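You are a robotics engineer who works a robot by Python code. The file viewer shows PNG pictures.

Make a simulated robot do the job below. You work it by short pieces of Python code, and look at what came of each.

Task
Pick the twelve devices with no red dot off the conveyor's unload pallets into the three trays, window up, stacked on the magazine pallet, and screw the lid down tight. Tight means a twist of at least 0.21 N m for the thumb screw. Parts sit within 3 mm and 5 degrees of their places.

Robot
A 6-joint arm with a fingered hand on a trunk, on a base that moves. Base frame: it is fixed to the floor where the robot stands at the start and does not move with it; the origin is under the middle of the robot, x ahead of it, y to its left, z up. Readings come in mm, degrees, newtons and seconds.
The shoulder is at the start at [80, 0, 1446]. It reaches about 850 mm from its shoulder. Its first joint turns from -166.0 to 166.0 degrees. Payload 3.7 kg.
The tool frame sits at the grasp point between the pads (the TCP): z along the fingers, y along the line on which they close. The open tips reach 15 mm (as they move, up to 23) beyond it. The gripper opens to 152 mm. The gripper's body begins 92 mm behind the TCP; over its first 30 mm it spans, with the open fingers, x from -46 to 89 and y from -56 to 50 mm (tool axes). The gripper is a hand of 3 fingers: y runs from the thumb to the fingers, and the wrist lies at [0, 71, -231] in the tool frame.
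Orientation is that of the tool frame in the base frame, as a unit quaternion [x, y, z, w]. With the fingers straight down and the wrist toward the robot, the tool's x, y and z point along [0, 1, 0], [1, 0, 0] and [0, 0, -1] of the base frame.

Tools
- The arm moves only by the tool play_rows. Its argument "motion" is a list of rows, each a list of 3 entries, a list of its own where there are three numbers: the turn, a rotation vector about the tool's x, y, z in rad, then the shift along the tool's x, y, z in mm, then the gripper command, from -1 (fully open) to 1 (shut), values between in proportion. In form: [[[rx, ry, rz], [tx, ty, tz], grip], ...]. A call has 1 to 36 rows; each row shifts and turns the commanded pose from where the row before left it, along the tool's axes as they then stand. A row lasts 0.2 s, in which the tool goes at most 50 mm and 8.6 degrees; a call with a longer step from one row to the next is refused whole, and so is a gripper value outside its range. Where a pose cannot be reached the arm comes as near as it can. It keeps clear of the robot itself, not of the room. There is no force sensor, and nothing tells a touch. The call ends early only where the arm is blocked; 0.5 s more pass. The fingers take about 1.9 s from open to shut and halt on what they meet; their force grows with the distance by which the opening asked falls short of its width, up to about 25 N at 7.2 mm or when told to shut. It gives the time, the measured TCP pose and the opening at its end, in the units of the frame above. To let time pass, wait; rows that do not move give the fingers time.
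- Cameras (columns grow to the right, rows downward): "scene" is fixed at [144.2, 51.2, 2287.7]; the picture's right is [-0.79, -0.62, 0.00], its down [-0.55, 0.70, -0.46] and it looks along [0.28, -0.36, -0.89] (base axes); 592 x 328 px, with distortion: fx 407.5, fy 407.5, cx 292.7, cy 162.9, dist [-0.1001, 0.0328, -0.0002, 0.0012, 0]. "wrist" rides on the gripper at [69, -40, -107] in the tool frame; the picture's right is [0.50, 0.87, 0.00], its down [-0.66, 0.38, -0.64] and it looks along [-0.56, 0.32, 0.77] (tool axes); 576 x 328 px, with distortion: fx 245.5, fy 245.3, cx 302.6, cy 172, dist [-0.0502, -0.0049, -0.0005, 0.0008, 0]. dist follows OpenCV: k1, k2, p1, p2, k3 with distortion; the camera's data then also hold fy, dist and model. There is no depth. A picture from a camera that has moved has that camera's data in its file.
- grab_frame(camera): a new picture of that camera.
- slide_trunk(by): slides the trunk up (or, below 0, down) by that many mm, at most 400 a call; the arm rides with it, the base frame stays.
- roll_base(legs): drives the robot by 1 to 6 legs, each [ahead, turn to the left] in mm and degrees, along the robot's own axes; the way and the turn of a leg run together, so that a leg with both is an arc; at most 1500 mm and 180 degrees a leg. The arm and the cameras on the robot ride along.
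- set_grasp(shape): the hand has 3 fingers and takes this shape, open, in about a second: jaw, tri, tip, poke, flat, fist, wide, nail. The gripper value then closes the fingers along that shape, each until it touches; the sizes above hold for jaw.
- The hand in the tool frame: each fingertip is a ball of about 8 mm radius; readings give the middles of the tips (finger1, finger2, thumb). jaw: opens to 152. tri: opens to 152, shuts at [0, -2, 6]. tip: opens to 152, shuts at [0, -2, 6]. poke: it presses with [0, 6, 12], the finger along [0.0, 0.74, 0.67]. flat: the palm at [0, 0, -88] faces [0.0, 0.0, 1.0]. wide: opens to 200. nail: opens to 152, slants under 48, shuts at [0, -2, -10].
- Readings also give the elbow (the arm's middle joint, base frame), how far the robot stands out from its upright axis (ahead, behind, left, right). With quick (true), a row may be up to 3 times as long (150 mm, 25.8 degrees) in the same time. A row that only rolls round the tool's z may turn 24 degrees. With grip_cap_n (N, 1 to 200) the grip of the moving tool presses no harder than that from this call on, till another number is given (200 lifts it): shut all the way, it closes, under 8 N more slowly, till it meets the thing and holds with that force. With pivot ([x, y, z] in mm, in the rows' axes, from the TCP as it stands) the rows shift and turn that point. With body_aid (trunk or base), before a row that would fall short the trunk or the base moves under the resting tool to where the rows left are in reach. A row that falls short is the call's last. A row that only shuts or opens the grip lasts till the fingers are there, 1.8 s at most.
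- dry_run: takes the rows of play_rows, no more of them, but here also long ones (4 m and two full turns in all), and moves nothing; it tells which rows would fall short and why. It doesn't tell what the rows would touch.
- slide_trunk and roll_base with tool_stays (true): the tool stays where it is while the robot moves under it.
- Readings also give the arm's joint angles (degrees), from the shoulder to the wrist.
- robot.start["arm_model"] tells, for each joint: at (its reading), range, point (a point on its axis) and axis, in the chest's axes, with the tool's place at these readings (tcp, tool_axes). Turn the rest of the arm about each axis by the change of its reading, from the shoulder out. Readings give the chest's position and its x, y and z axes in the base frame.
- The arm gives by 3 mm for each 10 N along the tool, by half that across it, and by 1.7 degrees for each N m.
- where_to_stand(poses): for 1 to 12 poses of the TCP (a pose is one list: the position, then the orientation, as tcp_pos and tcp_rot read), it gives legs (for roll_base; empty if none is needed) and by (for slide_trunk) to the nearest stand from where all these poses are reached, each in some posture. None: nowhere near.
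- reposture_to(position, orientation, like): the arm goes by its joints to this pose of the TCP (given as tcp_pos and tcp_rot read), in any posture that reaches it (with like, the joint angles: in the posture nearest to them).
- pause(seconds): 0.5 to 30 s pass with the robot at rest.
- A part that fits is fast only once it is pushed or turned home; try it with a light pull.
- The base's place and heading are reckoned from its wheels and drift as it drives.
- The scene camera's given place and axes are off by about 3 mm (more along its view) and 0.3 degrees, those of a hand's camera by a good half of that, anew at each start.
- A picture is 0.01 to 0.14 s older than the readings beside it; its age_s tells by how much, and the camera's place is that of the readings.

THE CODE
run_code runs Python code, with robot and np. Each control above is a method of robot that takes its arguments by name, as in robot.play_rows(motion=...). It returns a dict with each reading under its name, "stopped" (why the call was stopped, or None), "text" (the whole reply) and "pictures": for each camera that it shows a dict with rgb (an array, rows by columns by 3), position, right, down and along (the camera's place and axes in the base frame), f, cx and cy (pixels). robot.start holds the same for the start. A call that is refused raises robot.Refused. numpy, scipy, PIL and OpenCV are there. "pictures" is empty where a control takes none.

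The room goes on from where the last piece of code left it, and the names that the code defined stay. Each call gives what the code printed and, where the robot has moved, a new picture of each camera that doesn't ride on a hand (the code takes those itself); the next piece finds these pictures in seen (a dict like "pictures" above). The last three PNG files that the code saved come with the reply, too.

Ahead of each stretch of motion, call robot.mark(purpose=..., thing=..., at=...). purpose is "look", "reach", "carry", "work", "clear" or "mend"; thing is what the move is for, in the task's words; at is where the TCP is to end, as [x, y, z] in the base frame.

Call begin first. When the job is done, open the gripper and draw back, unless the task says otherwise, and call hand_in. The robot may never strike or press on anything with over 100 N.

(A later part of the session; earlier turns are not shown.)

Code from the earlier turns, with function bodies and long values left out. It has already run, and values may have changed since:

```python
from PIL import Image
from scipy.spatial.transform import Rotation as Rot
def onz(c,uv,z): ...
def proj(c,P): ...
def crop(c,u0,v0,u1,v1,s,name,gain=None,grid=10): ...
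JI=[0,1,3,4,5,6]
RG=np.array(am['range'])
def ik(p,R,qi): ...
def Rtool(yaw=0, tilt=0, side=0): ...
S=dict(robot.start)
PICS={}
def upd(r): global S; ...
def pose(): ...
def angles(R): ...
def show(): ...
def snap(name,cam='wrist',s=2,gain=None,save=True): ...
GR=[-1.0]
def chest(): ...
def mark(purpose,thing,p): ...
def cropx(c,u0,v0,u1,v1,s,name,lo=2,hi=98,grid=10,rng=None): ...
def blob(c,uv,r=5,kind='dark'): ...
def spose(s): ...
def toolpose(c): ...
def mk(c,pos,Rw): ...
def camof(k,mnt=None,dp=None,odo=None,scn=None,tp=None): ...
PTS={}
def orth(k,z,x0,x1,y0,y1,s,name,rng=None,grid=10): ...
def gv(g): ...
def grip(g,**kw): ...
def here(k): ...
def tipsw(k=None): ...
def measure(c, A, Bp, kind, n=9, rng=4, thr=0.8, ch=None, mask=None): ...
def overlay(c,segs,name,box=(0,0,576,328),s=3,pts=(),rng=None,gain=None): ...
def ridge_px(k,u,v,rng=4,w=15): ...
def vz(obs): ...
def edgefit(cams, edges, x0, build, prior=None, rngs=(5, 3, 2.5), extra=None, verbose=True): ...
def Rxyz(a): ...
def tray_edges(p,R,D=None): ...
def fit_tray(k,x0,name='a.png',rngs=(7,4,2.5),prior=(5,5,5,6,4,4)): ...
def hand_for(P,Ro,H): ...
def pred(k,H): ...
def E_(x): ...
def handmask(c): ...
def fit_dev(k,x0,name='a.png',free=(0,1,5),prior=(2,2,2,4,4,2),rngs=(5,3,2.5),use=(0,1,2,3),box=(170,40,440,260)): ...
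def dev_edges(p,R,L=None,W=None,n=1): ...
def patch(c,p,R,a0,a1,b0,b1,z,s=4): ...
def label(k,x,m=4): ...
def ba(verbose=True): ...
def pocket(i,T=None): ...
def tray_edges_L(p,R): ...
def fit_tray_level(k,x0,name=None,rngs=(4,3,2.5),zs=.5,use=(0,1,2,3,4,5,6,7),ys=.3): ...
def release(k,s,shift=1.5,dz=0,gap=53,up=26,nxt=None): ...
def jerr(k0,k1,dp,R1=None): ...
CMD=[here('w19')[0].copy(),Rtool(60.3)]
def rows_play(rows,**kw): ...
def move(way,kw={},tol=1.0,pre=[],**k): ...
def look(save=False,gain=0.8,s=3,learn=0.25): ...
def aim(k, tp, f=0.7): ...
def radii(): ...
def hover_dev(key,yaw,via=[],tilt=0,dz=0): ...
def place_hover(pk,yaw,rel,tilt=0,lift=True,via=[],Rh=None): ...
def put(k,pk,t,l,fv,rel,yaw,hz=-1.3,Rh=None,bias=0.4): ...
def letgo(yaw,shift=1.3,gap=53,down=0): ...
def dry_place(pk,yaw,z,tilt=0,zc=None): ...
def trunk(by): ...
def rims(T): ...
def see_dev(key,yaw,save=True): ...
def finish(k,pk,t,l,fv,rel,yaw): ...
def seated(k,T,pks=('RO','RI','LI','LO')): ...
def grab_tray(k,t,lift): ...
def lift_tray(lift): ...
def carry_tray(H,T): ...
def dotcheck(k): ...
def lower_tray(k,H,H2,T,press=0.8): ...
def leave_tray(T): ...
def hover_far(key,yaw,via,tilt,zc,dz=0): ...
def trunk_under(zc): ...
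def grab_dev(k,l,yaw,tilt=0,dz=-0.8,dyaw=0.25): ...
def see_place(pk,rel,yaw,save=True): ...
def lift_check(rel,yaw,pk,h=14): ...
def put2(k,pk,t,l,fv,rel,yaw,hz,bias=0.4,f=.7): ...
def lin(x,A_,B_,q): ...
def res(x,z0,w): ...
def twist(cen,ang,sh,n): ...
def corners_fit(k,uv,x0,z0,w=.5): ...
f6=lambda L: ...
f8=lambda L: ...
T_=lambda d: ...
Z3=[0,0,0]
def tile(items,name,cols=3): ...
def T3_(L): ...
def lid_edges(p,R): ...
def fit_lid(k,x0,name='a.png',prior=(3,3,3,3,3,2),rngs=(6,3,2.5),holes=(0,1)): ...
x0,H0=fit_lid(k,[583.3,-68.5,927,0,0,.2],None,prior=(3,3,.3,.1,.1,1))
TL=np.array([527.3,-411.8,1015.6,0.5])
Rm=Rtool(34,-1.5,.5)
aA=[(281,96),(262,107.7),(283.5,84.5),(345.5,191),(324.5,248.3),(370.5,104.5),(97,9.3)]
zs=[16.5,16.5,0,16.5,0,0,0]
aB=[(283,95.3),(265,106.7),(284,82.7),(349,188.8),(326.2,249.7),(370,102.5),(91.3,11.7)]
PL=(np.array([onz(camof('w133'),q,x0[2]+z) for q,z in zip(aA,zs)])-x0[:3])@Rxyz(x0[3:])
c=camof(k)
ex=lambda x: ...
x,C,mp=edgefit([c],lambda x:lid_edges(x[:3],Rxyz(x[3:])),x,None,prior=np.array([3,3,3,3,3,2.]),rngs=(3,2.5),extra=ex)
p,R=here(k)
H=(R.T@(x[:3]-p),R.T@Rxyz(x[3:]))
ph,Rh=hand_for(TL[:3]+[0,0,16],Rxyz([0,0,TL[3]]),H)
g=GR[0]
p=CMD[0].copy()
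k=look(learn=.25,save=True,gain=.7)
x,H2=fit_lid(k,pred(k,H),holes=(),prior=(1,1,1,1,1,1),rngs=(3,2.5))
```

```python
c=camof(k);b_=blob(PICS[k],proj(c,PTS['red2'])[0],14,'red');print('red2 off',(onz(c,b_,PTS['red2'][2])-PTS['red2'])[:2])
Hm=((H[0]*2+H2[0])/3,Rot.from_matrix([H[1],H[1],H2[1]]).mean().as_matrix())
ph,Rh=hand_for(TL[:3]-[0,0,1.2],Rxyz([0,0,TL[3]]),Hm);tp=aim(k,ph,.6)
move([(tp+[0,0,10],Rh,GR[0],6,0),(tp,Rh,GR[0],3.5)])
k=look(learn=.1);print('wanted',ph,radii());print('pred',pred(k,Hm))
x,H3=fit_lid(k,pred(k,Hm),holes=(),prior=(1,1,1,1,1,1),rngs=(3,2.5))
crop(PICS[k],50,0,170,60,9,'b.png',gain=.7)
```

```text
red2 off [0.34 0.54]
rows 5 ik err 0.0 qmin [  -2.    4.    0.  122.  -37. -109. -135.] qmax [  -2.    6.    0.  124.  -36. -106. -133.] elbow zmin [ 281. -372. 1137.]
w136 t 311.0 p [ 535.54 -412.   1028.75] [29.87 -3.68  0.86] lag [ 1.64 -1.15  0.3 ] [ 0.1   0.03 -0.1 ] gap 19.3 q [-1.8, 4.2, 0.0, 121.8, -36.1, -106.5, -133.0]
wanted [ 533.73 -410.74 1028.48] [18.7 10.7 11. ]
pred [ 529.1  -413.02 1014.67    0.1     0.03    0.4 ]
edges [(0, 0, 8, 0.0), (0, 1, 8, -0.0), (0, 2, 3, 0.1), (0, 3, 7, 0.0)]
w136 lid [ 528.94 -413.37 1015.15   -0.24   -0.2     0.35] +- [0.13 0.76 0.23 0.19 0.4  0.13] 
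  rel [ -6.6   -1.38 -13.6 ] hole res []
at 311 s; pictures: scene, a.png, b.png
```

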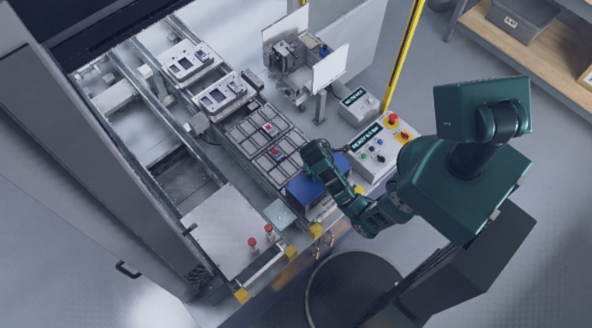

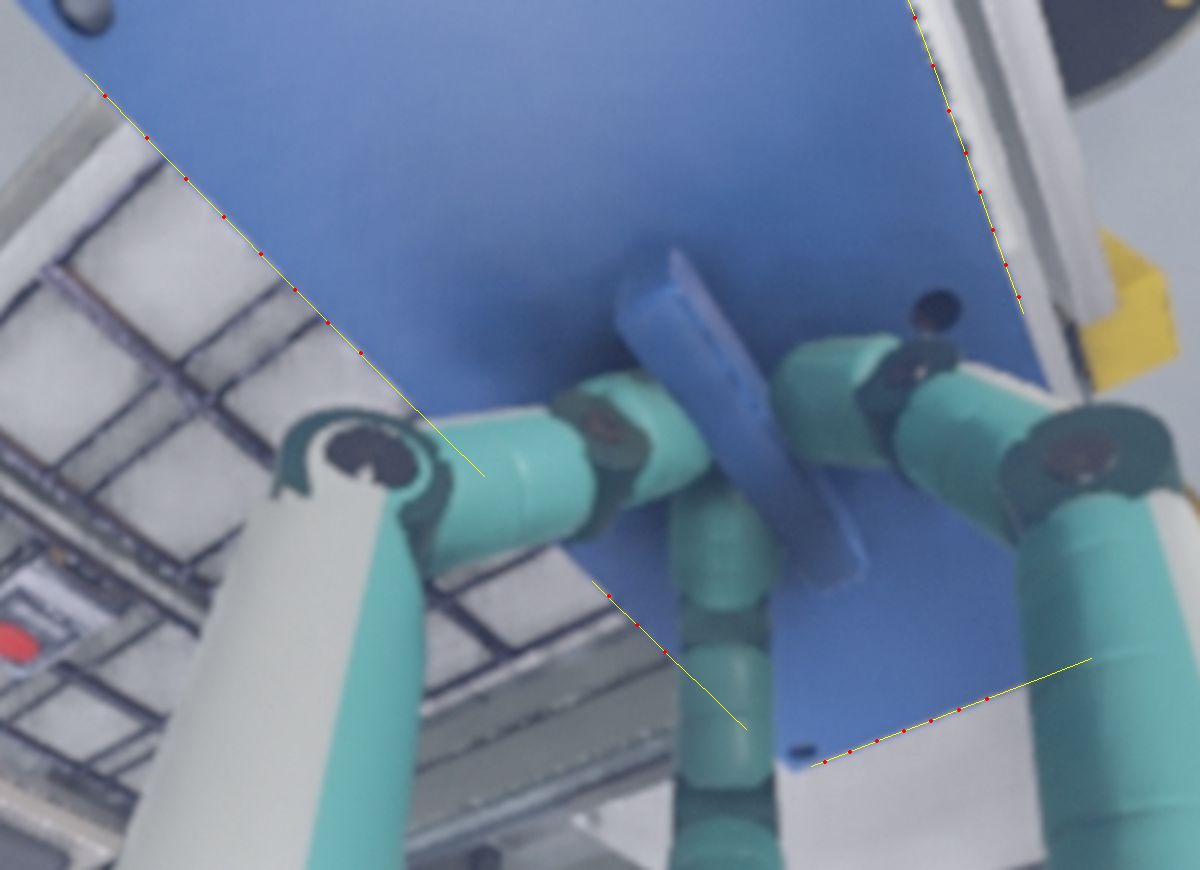

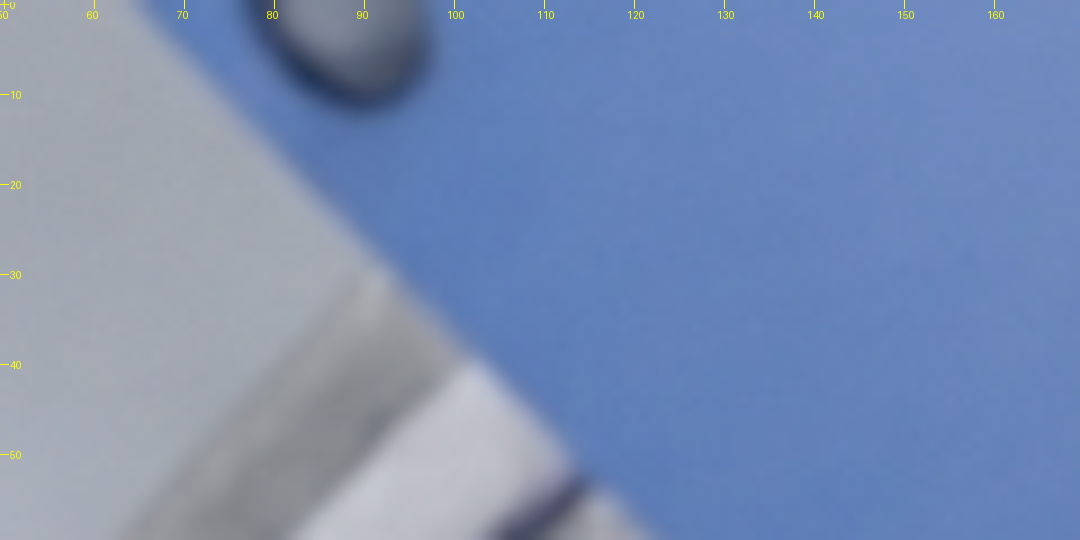

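```python
rows_play([[Z3,T_([-1.2,1.1,-.2]),GR[0]],[Z3,T_([-.5,.6,-.8]),GR[0]],[Z3,Z3,GR[0]]])
k=look(learn=.1);print('pred',pred(k,Hm))
mark('clear','lid on the stack',CMD[0]+[0,0,50])
rows_play([[Z3,T_([0,0,-.3]),gv(30)],[Z3,T_([0,0,0]),gv(38)],[Z3,Z3,gv(38)]])
p=CMD[0].copy()
move([(p+[0,0,18],CMD[1],gv(40),14,8),((527,-385,1078),Rtool(60),gv(60),25)])
k=look(save=True,gain=.7)
```

```text
w137 t 311.7 p [ 534.35 -410.27 1028.63] [29.92 -3.49  0.82] lag [ 1.98 -1.    1.15] [ 0.05 -0.17 -0.04] gap 19.6 q [-2.1, 4.1, 0.0, 121.9, -36.3, -106.5, -132.8]
pred [ 527.96 -411.31 1014.53    0.06   -0.17    0.45]
rows 7 ik err 0.0 qmin [  -4.    2.    0.  122.  -37. -109. -156.] qmax [  -2.    5.    0.  137.  -23. -104. -133.] elbow zmin [ 269. -372. 1134.]
w138 t 315.4 p [ 527.44 -385.77 1077.5 ] [59.88  0.2   0.03] lag [ 0.44 -0.77 -0.5 ] [ 0.03 -0.2  -0.12] gap 60.3 q [-3.5, 1.6, 0.0, 137.0, -23.1, -103.3, -156.2]
at 315 s; pictures: scene, w138.png
```

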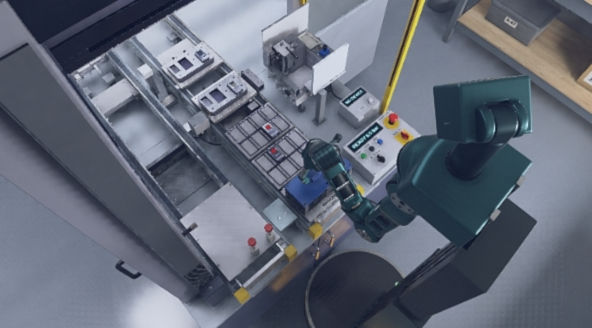

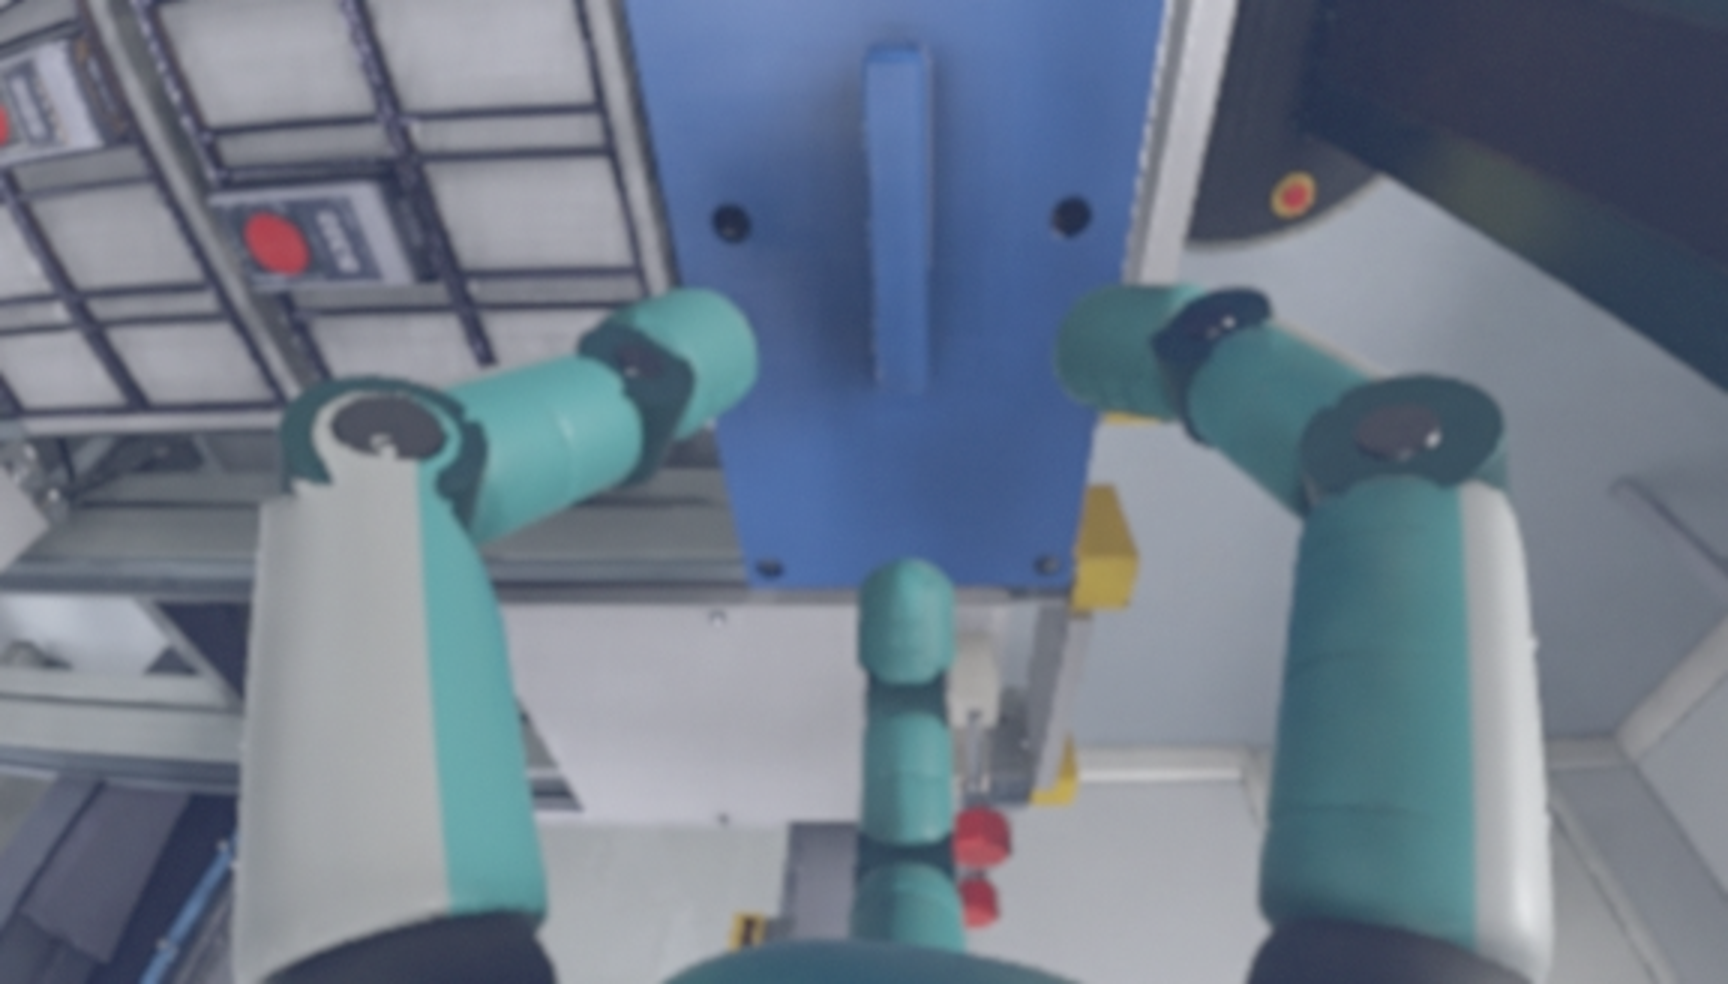

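```python
c=camof(k);dotcheck(k)
hs=[blob(PICS[k],q,r_,'red') for q,r_ in [((243.5,74),10),((357,72),10),((256,189),6),((349,188),6)]];print(hs)
for z in (1014.5,1015.5): print(onz(c,hs,z).round(1).tolist())
tile([cropx(PICS[k],225,58,262,92,16,None,grid=5,lo=0,hi=80),cropx(PICS[k],339,56,376,90,16,None,grid=5,lo=0,hi=80)],'a.png',2)
print(RG)
def yawrange(p,back,zc=1478,side=0):
    c_,A=chest();c_=np.array([c_[0],c_[1],zc])-back*A[:,0];out=[]
    for sgn in (1,-1):
        q=np.array([0,20,0,100,-30,-90,-130.]);last=None
        for yw in np.arange(30,30+sgn*260,sgn*5):
            q,e=ik(A.T@(np.array(p,float)-c_),A.T@Rtool(yw),q)
            if e>.5 or q[3]<22: break
            last=(int(yw),np.round(q[JI]).astype(int).tolist())
        out.append(last)
    return out
for back in (0,100,150,200,230):
    print(back,yawrange((565,-411,1043),back),yawrange((489,-411,1043),back))
```

```text
red dot seen off by [1.61 1.25]
[(np.float64(243.47445820433438), np.float64(74.11429308565532)), (np.float64(356.1527946821459), np.float64(72.11871547607902)), (np.float64(256.1892189218922), np.float64(188.84268426842686)), (np.float64(348.75762572135204), np.float64(187.84253915910966))]
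[[567.1, -408.7, 1014.5], [490.7, -409.7, 1014.5], [572.0, -300.1, 1014.5], [483.3, -301.3, 1014.5]]
[[566.9, -409.0, 1015.5], [490.9, -410.0, 1015.5], [571.7, -301.1, 1015.5], [483.5, -302.3, 1015.5]]
[[-164.  164.]
 [ -66.  124.]
 [   0.    0.]
 [   2.  147.]
 [-164.  164.]
 [-115.   55.]
 [-172.  172.]]
0 [(75, [6, 2, 126, -7, -89, -171]), (10, [-3, 11, 115, -45, -114, -117])] [(75, [7, -10, 139, -7, -89, -172]), (15, [-5, -2, 131, -45, -115, -122])]
100 [(75, [5, 17, 105, -9, -83, -169]), (-5, [-2, 29, 85, -44, -115, -99])] [(75, [5, 6, 122, -8, -88, -170]), (10, [-4, 15, 109, -44, -113, -116])]
150 [(75, [4, 25, 93, -9, -79, -168]), (-15, [-2, 41, 63, -41, -113, -84])] [(75, [4, 13, 111, -9, -85, -169]), (0, [-3, 24, 94, -45, -115, -105])]
200 [(80, [4, 33, 78, -6, -72, -172]), (-20, [-1, 59, 26, -37, -101, -68])] [(75, [4, 21, 100, -9, -81, -168]), (-10, [-3, 35, 75, -43, -115, -92])]
230 [(80, [4, 39, 67, -6, -67, -171]), (5, [-2, 59, 26, -40, -86, -87])] [(75, [4, 26, 92, -9, -78, -167]), (-20, [-2, 43, 59, -40, -115, -79])]
at 315 s; pictures: a.png
```

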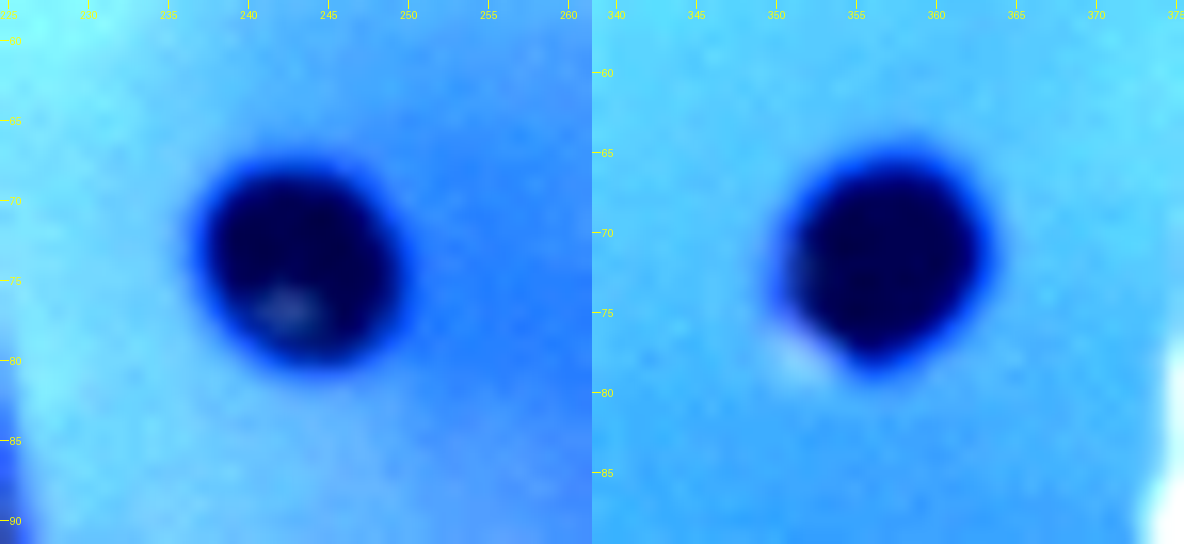

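```python
def t3(p,R,back=0,zc=1479,qi=None):
    c_,A=chest();c_=np.array([c_[0],c_[1],zc])-back*A[:,0]
    q,e=ik(A.T@(np.array(p,float)-c_),A.T@R,np.array(qi or [0,15,0,120,-20,-100,-150.]));return '%s e%.0f'%(np.round(q[JI]).astype(int),e)
for back in (0,80,140):
    print('back',back)
    for yaw in (60,72):
        print(' ',yaw,[t3((u_,-411,z_),Rtool(yaw),back) for u_ in (565,489) for z_ in (1140,1155)])
        print('   pick',[t3((496,v_,z_),Rtool(yaw),back,qi=[-40,15,0,110,-30,-100,-120.]) for v_ in (-154,-83) for z_ in (1034,1100)],t3((530,-290,1145),Rtool(yaw),back))
# screw shape
c=camof('w131');print(onz(c,[(474.5,38),(491,31)],967.5))
tile([crop(PICS['w131'],440,0,576,140,6,None,gain=.8),crop(PICS['w5'],500,130,576,230,8,None,gain=.8)],'a.png',2)
```

```text
back 0
  60 ['[   3   15  136  -21 -114 -165] e0', '[   2   17  137  -21 -115 -166] e5', '[   2    5  147  -23 -115 -166] e18', '[   1    6  147  -24 -115 -166] e29']
   pick ['[ -48   10  113  -42 -110 -119] e0', '[ -48   14  122  -46 -115 -129] e16', '[ -54   19  100  -43 -110 -112] e0', '[ -55   22  108  -47 -115 -121] e16'] [ -24   11  138  -38 -115 -151] e19
  72 ['[   5   14  137  -11 -112 -172] e1', '[   6   17  138  -11 -115 -172] e4', '[   6    6  147  -11 -115 -172] e20', '[   5    7  147  -12 -115 -172] e31']
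   pick ['[ -47    8  116  -38 -103 -128] e0', '[ -47   15  124  -41 -114 -138] e0', '[ -54   17  103  -40 -104 -121] e0', '[ -54   22  111  -43 -114 -130] e0'] [ -22   12  140  -29 -115 -159] e10
back 80
  60 ['[   2   25  118  -20 -106 -161] e0', '[   2   27  119  -20 -109 -162] e0', '[   2   16  135  -21 -113 -164] e0', '[   2   17  136  -22 -115 -165] e5']
   pick ['[ -39   19  100  -39 -101 -122] e0', '[ -39   24  107  -41 -111 -130] e0', '[ -46   27   86  -40 -101 -114] e0', '[ -46   32   94  -42 -110 -122] e0'] [ -18   24  121  -33 -113 -151] e0
  72 ['[   4   24  119  -11 -104 -170] e0', '[   4   26  120  -11 -107 -170] e0', '[   5   15  136  -11 -112 -172] e0', '[   5   17  137  -11 -115 -172] e2']
   pick ['[ -38   17  103  -34  -96 -132] e0', '[ -38   23  111  -35 -106 -139] e0', '[ -45   25   90  -36  -95 -124] e0', '[ -45   30   98  -37 -105 -131] e0'] [ -16   23  123  -25 -111 -159] e0
back 140
  60 ['[   2   32  103  -20  -99 -158] e0', '[   2   34  104  -20 -101 -159] e0', '[   2   23  122  -20 -108 -162] e0', '[   2   25  123  -21 -111 -163] e0']
   pick ['[ -34   27   87  -36  -94 -122] e0', '[ -34   31   95  -38 -104 -130] e0', '[ -41   35   72  -38  -93 -113] e0', '[ -41   39   80  -39 -102 -121] e0'] [ -16   31  107  -30 -107 -149] e0
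  72 ['[   4   31  105  -11  -97 -168] e0', '[   4   33  106  -11 -100 -169] e0', '[   4   22  123  -11 -106 -170] e0', '[   4   24  124  -11 -109 -171] e0']
   pick ['[ -33   25   90  -31  -89 -133] e0', '[ -33   29   98  -32 -100 -139] e0', '[ -40   33   77  -34  -88 -124] e0', '[ -40   36   85  -35  -97 -131] e0'] [ -14   30  110  -22 -104 -157] e0
[[498.39 -85.4  967.5 ]
 [491.9  -85.   967.5 ]]
at 315 s; pictures: a.png
```

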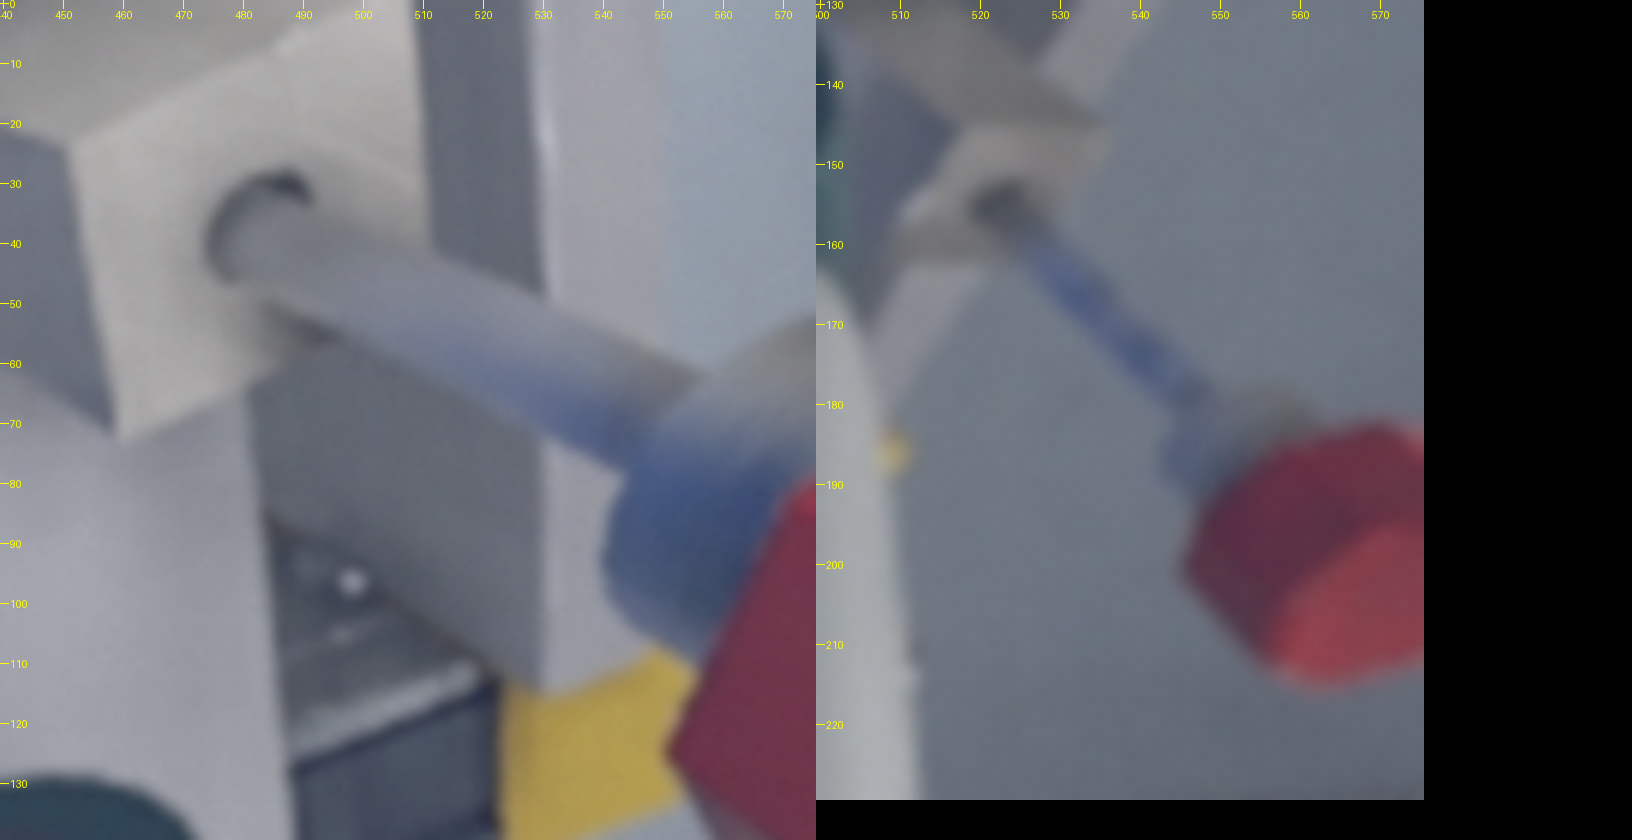

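```python
mark('reach','thumb screw: stand back for the wrist to rise and turn',pose()[0])
p0=pose()[0];r=upd(robot.roll_base(legs=[[-180,0]],tool_stays=True));print(r['stopped'],S['time_s'],pose()[0]-p0,S['robot x, y, heading'],S['chest position'])
CMD[0],CMD[1]=pose()
k=look(save=True,s=2,gain=.7);c=camof(k);dotcheck(k)
hs2=[blob(PICS[k],q,r_,'red') for q,r_ in zip(hs,(11,11,7,7))];print(onz(c,hs2,1015.5).round(1).tolist())
```

```text
None 319.6 [-0.31 -0.56 -0.2 ] [-97.6, -378.3, -6.3] [-100.0, -380.4, 1474.7]
w139 t 319.6 p [ 527.12 -386.73 1077.38] [59.92  0.15  0.08] lag [-0.05 -0.24  0.28] [ 0.01 -0.06  0.05] gap 60.3 q [-1.9, 27.5, 0.0, 96.9, -21.6, -89.9, -151.8]
red dot seen off by [ 3.72 -1.07]
[[569.2, -411.3, 1015.5], [493.2, -412.0, 1015.5], [575.7, -290.8, 1015.5], [468.4, -302.9, 1015.5]]
at 320 s; pictures: scene, w139.png
```

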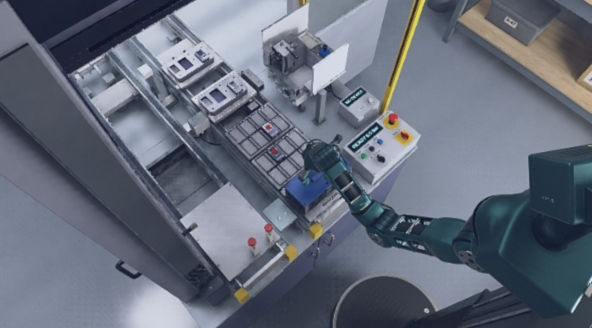

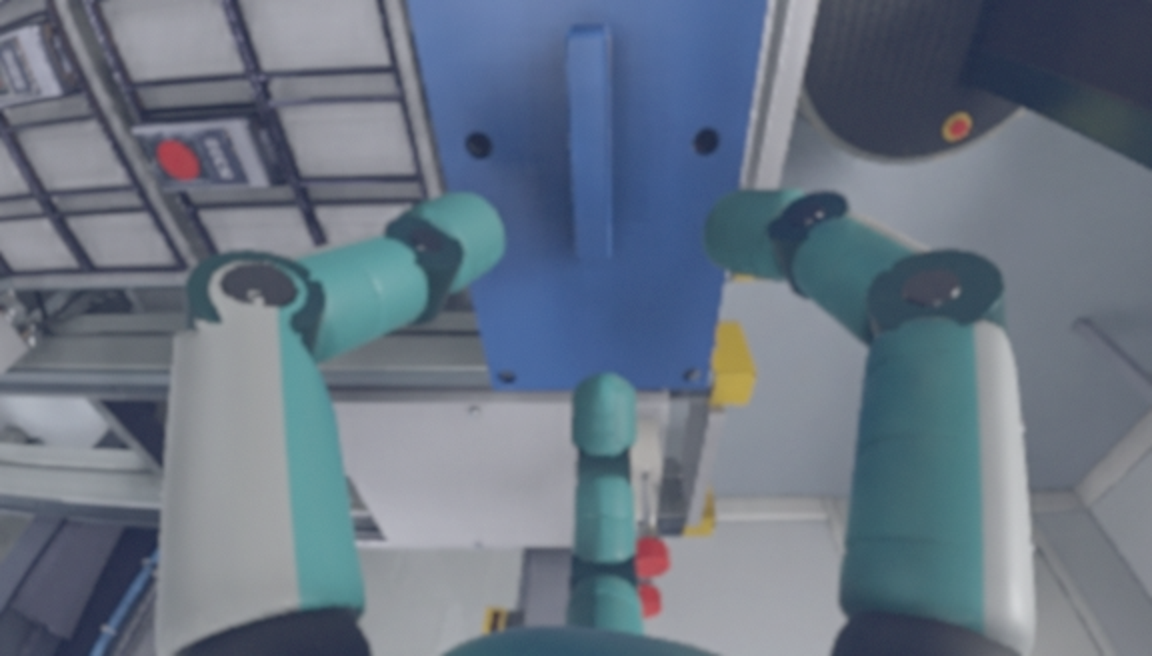

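```python
HF=np.array([568.7,-411.8,1015.5]);HN=np.array([492.7,-412.5,1015.5])
mark('reach','thumb screw',(500,-155.5,1034))
R=Rtool(60)
move([((503,-185,1077),R,gv(46),42,22),((500,-155.5,1064),R,gv(46),16)],acc=18)
k=look(save=False);crop(PICS[k],220,40,400,200,7,'a.png',gain=.8)
```

```text
rows 9 ik err 0.0 qmin [ -31.   28.    0.   79.  -35.  -96. -152.] qmax [  -2.   35.    0.   97.  -22.  -90. -125.] elbow zmin [ 230. -366. 1189.]
w140 t 321.8 p [ 499.2  -153.42 1063.66] [59.9   0.13  0.05] lag [-0.8   2.08 -0.34] [ 0.05 -0.13 -0.1 ] gap 46.5 q [-31.3, 35.2, 0.0, 79.8, -35.6, -94.0, -125.0]
at 322 s; pictures: scene, a.png
```

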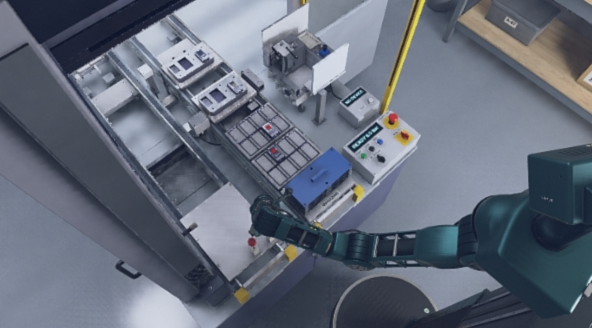

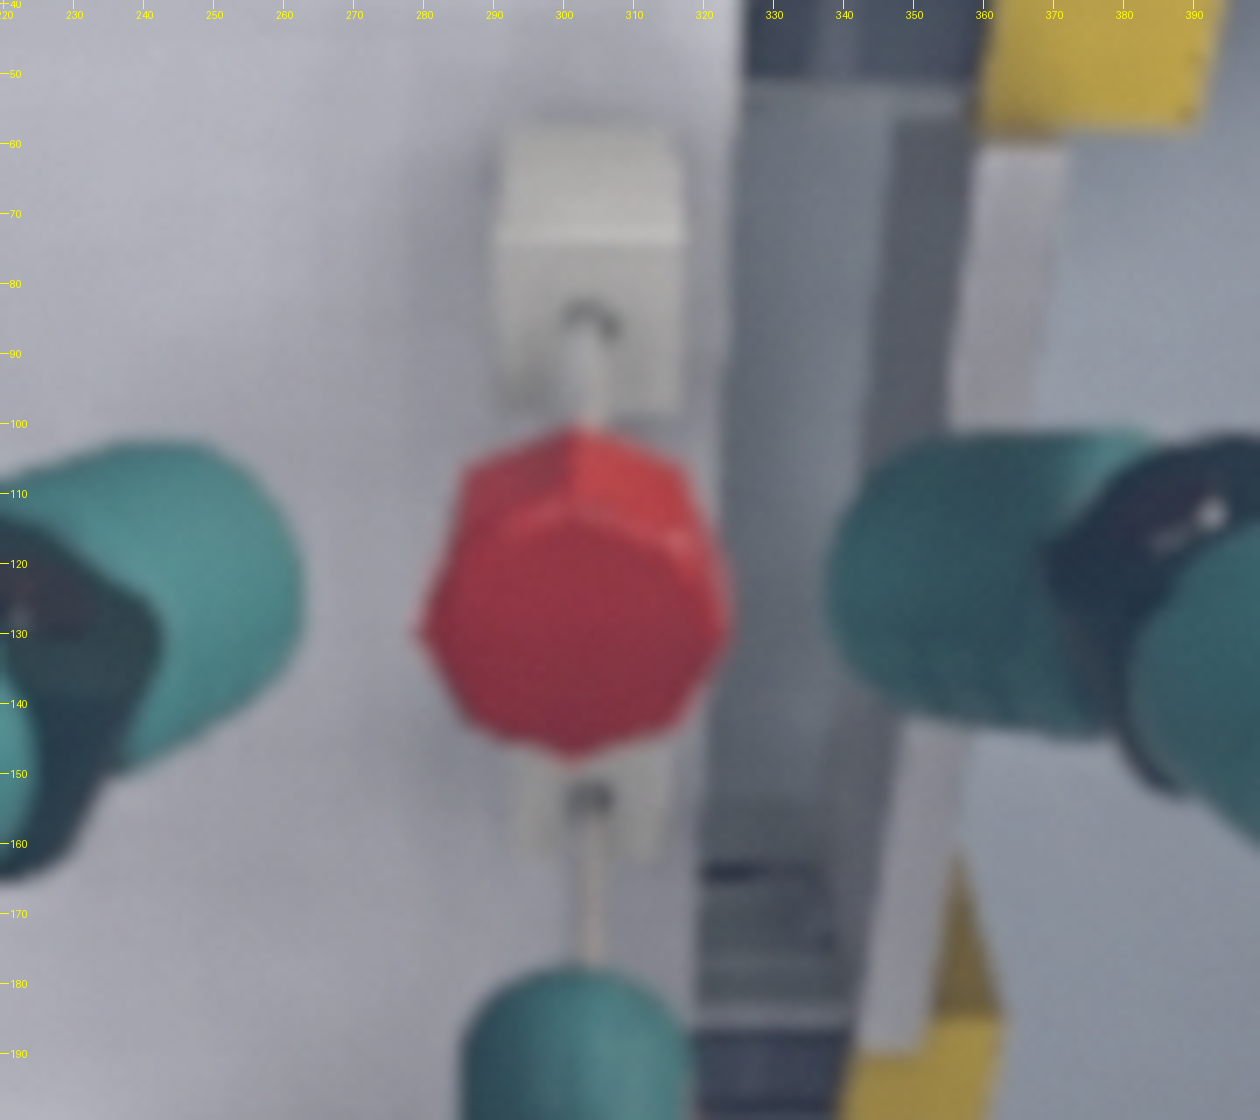

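```python
c=camof(k);V=[(301,112.3),(316.5,117),(323.7,130),(316,143),(301,148.5),(286,143),(279,130),(285.5,117)]
for z in (1035,1037.5,1040):
    P=onz(c,V,z);cen=P.mean(0);print(z,cen,np.linalg.norm(P-cen,axis=1).round(1),np.degrees(np.arctan2(*(P-cen)[:,[1,0]].T)).round())
print(onz(c,(303.7,87.3),967.5),onz(c,(303.7,154.5),967.5))
P=onz(c,V,1037.5)
for i,q in ((0,(301.5,100)),(1,(316.5,106)),(7,(285.7,106))):
    zz=np.arange(1010,1037,.1);uv=proj(c,np.c_[np.full((len(zz),2),P[i,:2]),zz]);print(zz[np.argmin(abs(uv[:,1]-q[1]))])
kA2=T3_([('w140',np.mean(V,0)+[0,.3]),('w139',(326,280.5))])
crop(PICS['w139'],300,220,350,320,8,'a.png',gain=.8)
```

```text
1035 [ 499.55 -152.17 1035.  ] [12.6 13.3 14.2 13.5 13.7 13.6 13.9 13.3] [ -90. -135. -178.  136.   89.   43.   -2.  -45.]
1037.5 [ 499.53 -153.65 1037.5 ] [12.3 13.1 14.  13.2 13.5 13.4 13.6 13.1] [ -90. -135. -178.  136.   89.   43.   -2.  -45.]
1040 [ 499.5  -155.14 1040.  ] [12.1 12.8 13.7 13.  13.2 13.1 13.4 12.8] [ -90. -135. -178.  136.   89.   43.   -2.  -45.]
[ 497.83 -153.94  967.5 ] [497.9  -84.11 967.5 ]
1020.3000000000023
1022.6000000000029
1022.6000000000029
[ 498.24 -151.5  1033.21] [[2.1, -0.4], [-1.0, 0.2]]
at 322 s; pictures: a.png
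```

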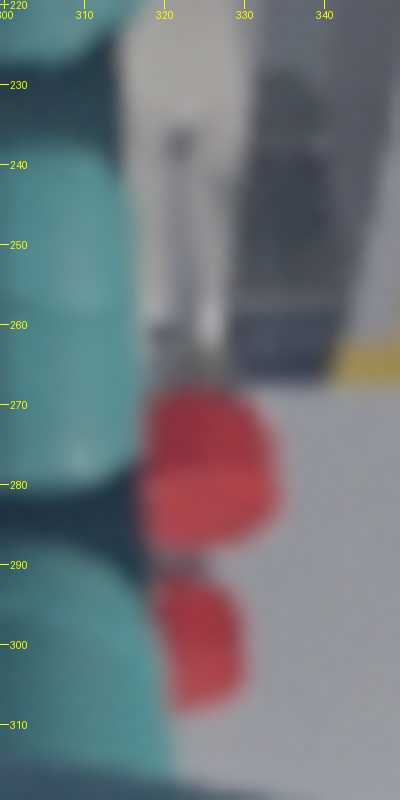

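```python
show()
print(CMD, GR)
```

```text
t 321.8 p [ 499.29 -153.65 1063.8 ] yaw/tilt/side [59.87  0.16 -0.03] gap 46.5 q [-31.3, 35.2, 0.0, 79.8, -35.6, -94.0, -125.0] chest [ -36.86 -391.02 1474.1 ] stop None
  tips [[26.7, 14.8, 5.9], [-27.6, 15.5, 5.9], [0.1, -32.3, 6.1]]
[array([ 499.8 , -154.98, 1063.91]), array([[-0.5 , -0.87,  0.  ],
       [-0.87,  0.5 ,  0.  ],
       [-0.  , -0.  , -1.  ]])] [0.39473684210526316]
at 322 s; pictures: none, as the robot has not moved
```

```python
c=PICS['w140'];Image.fromarray(c['rgb']).resize((1152,656),Image.BICUBIC).save('a.png')
snap('s7','scene')
```

```text
at 322 s; pictures: a.png, s7.png
```

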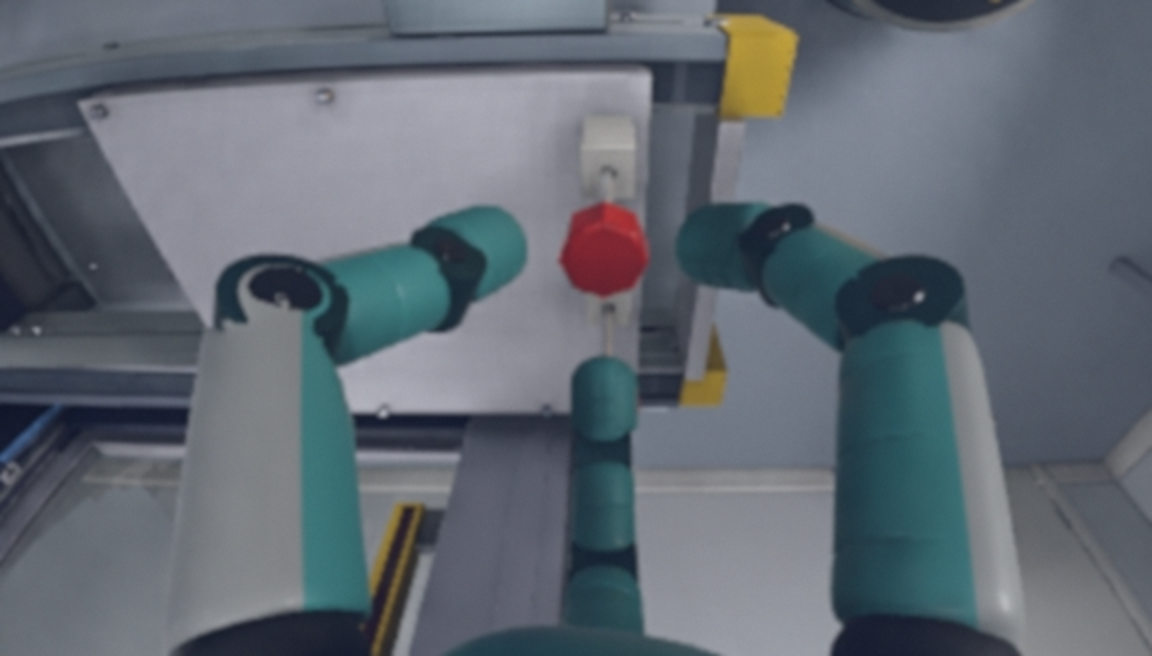

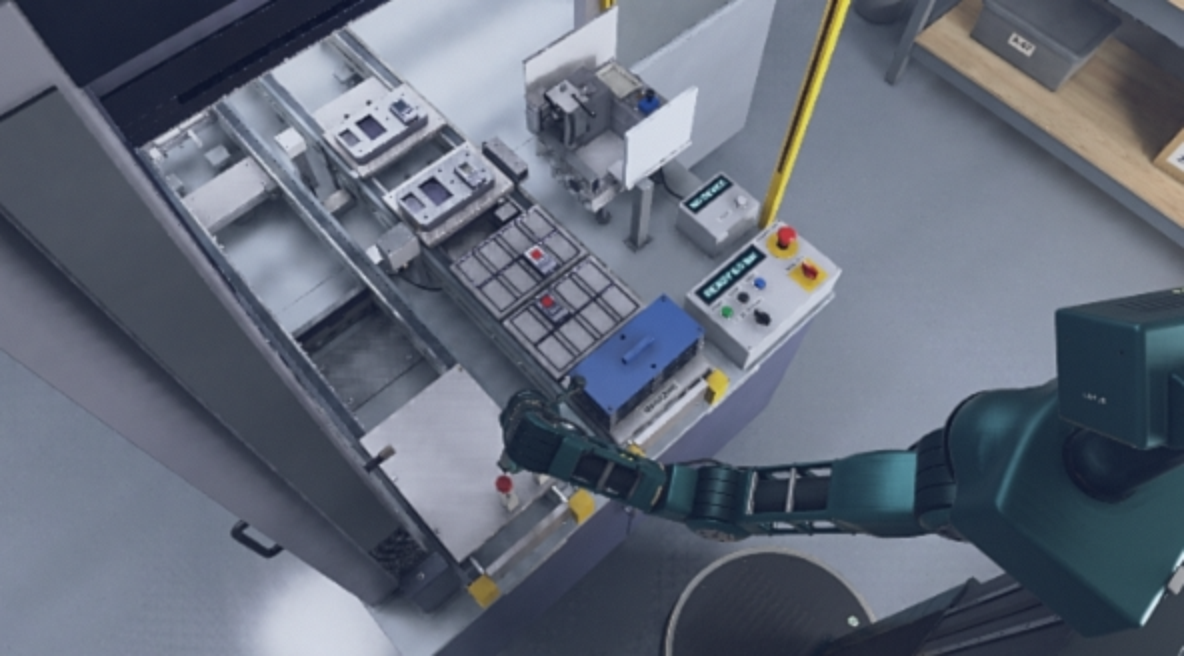

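```python
tp=np.array([499.0,-153.8,1034.3])
mark('reach','thumb screw',tp)
move([(aim('w140',tp,0.5),Rtool(60),gv(41),14)])
k=look(save=True,s=2)
print(tipsw(k))
```

```text
rows 3 ik err 0.0 qmin [ -31.   34.    0.   76.  -35.  -94. -125.] qmax [ -31.   35.    0.   80.  -35.  -90. -122.] elbow zmin [ 224. -264. 1210.]
w141 t 322.9 p [ 500.79 -154.5  1032.82] [59.91  0.12  0.13] lag [ 1.49  0.08 -1.61] [ 0.13 -0.12 -0.09] gap 41.1 q [-31.2, 33.7, 0.0, 75.7, -35.4, -89.4, -121.8]
[[ 477.29 -168.14 1027.93]
 [ 500.82 -127.34 1027.37]
 [ 525.9  -169.03 1026.94]]
at 323 s; pictures: scene, w141.png
```

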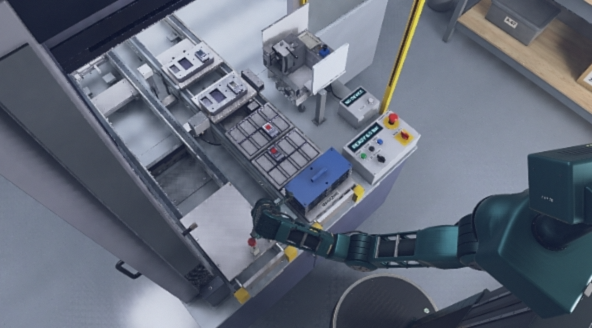

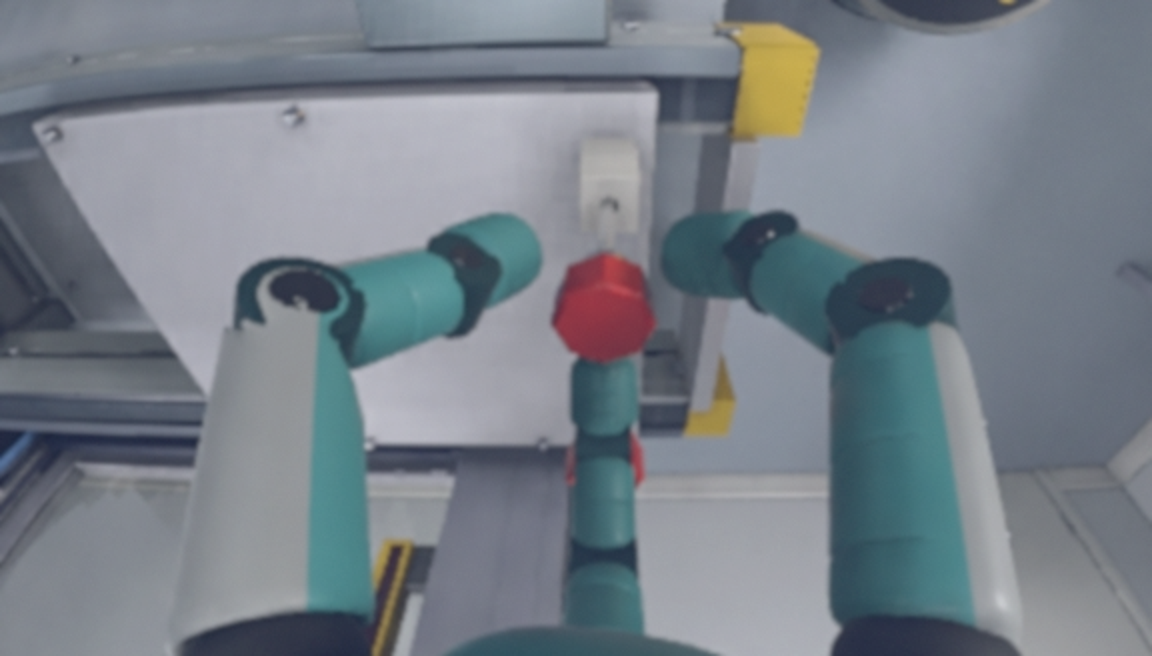

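```python
I1=crop(PICS['w141'],260,60,345,200,7,None,gain=0.7);I0=crop(PICS['w140'],260,50,345,190,7,None,gain=0.7)
def octa(cen,r=13.5,h=15.5,a0=0):
    V=[np.array(cen)+[r*np.cos(np.radians(a0+45*i)),r*np.sin(np.radians(a0+45*i)),0] for i in range(9)]
    return [(V[i],V[i+1]) for i in range(8)]+[(V[i]-[0,0,h],V[i+1]-[0,0,h]) for i in range(8)]
O1=overlay(camof('w141'),octa([499.5,-153.7,1037.5]),None,box=(260,60,345,200),s=7,gain=0.7)
O0=overlay(camof('w140'),octa([499.5,-153.7,1037.5]),None,box=(260,50,345,190),s=7,gain=0.7)
tile([I0,O0,I1,O1],'a.png',cols=4)
```

```text
at 323 s; pictures: none, as the robot has not moved
```

View a.png

```text
The path a.png is not an absolute path, it should start with `/`. Maybe you meant /a.png?
```

```python
import os;print(os.getcwd())
tile([I0,O0,I1,O1],'b.png',cols=4)
```

```text
/workdir/runs/start0
at 323 s; pictures: none, as the robot has not moved
```

View /workdir/runs/start0/b.png

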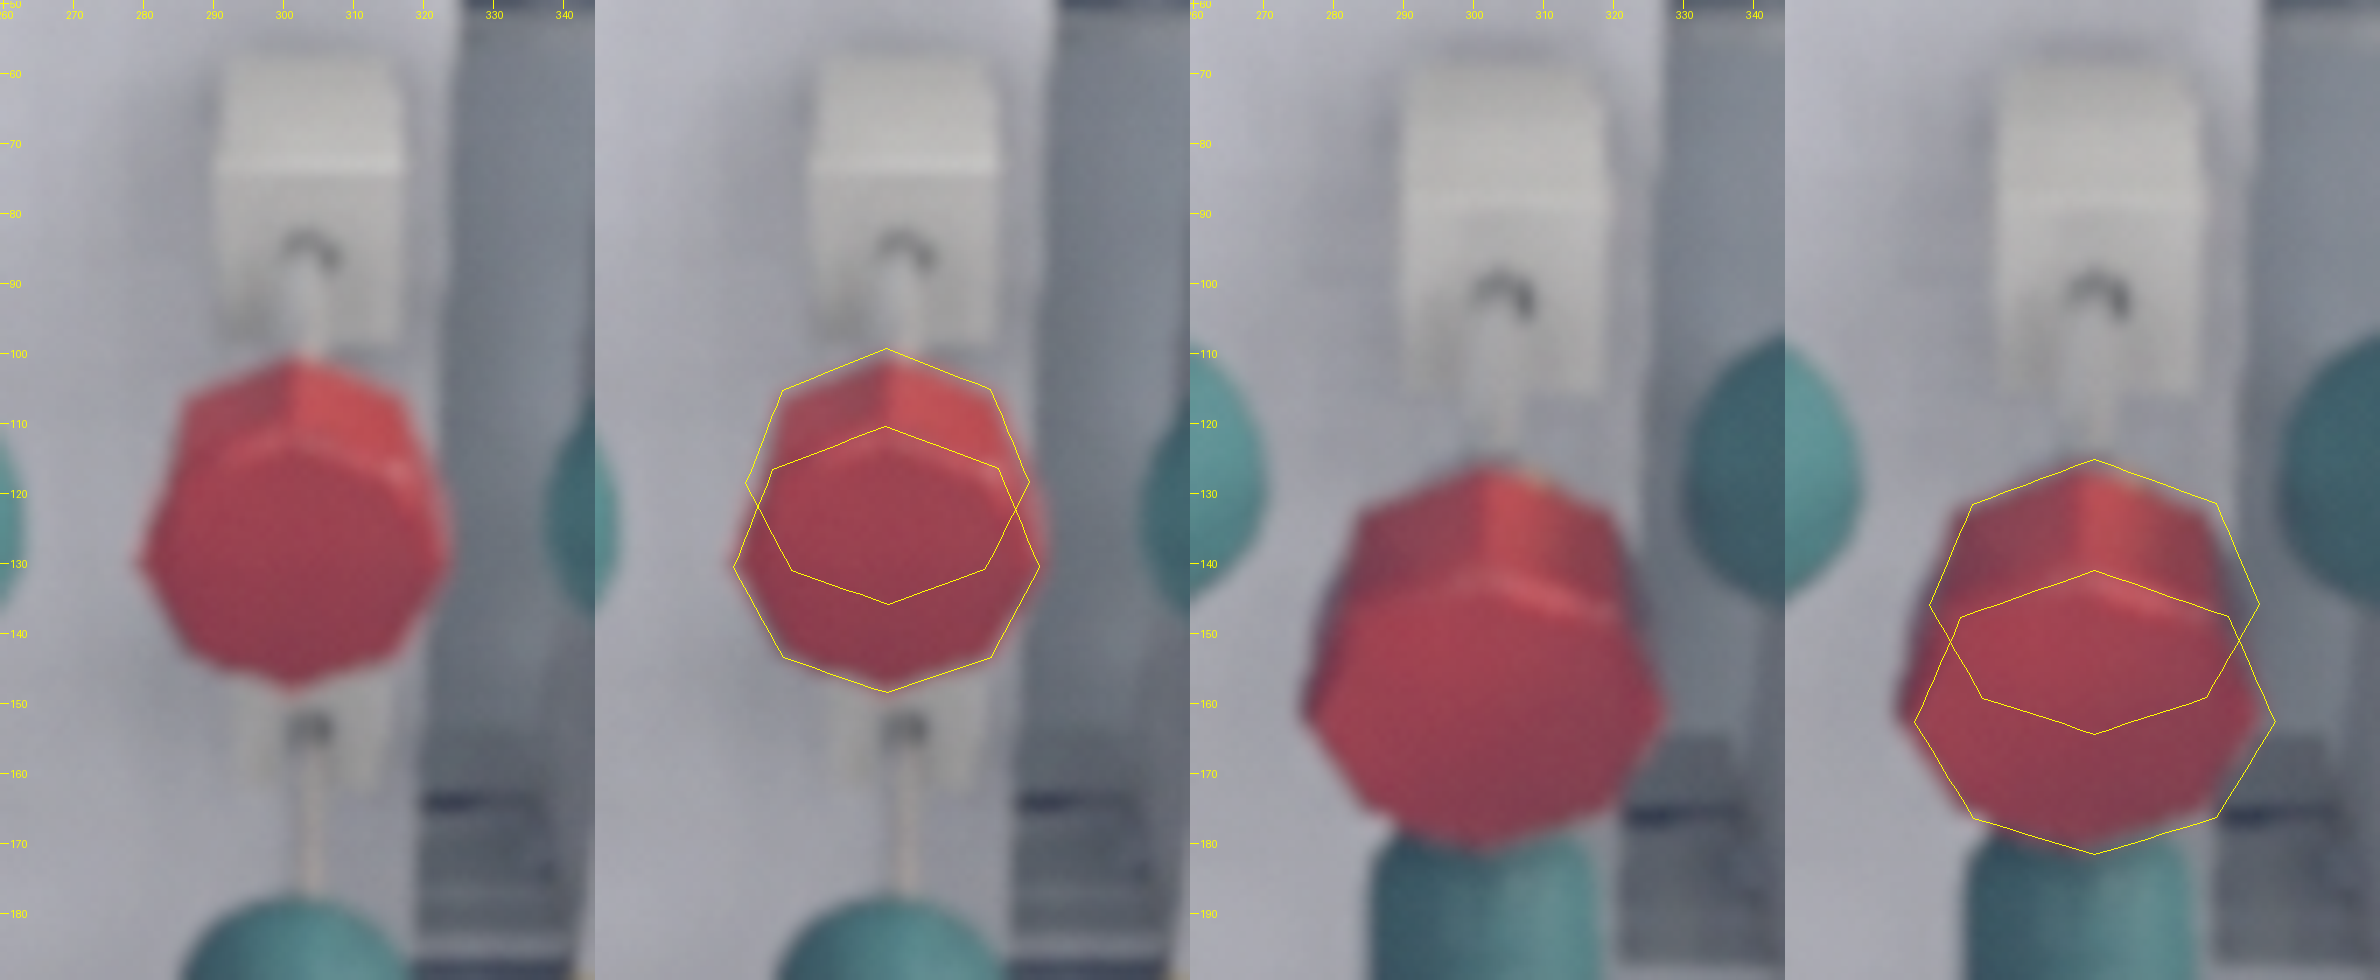

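```python
rows_play([[Z3,T_([-1.2,0,0.8]),gv(33)],[Z3,T_([-0.6,0,0.6]),gv(27)],[Z3,Z3,1.0]],grip_cap_n=14)
k=look(save=True,s=2);print(tipsw(k),radii())
```

```text
w142 t 324.6 p [ 497.61 -155.64 1034.15] [59.91  0.1   0.11] lag [-0.26 -1.07 -1.27] [ 0.08 -0.07 -0.07] gap 26.2 q [-31.3, 33.5, 0.0, 76.5, -35.4, -89.9, -122.0]
[[ 480.1  -165.12 1028.5 ]
 [ 497.41 -136.44 1030.19]
 [ 513.37 -163.95 1029.97]] [19.9 19.2 17.8]
at 325 s; pictures: scene, w142.png
```

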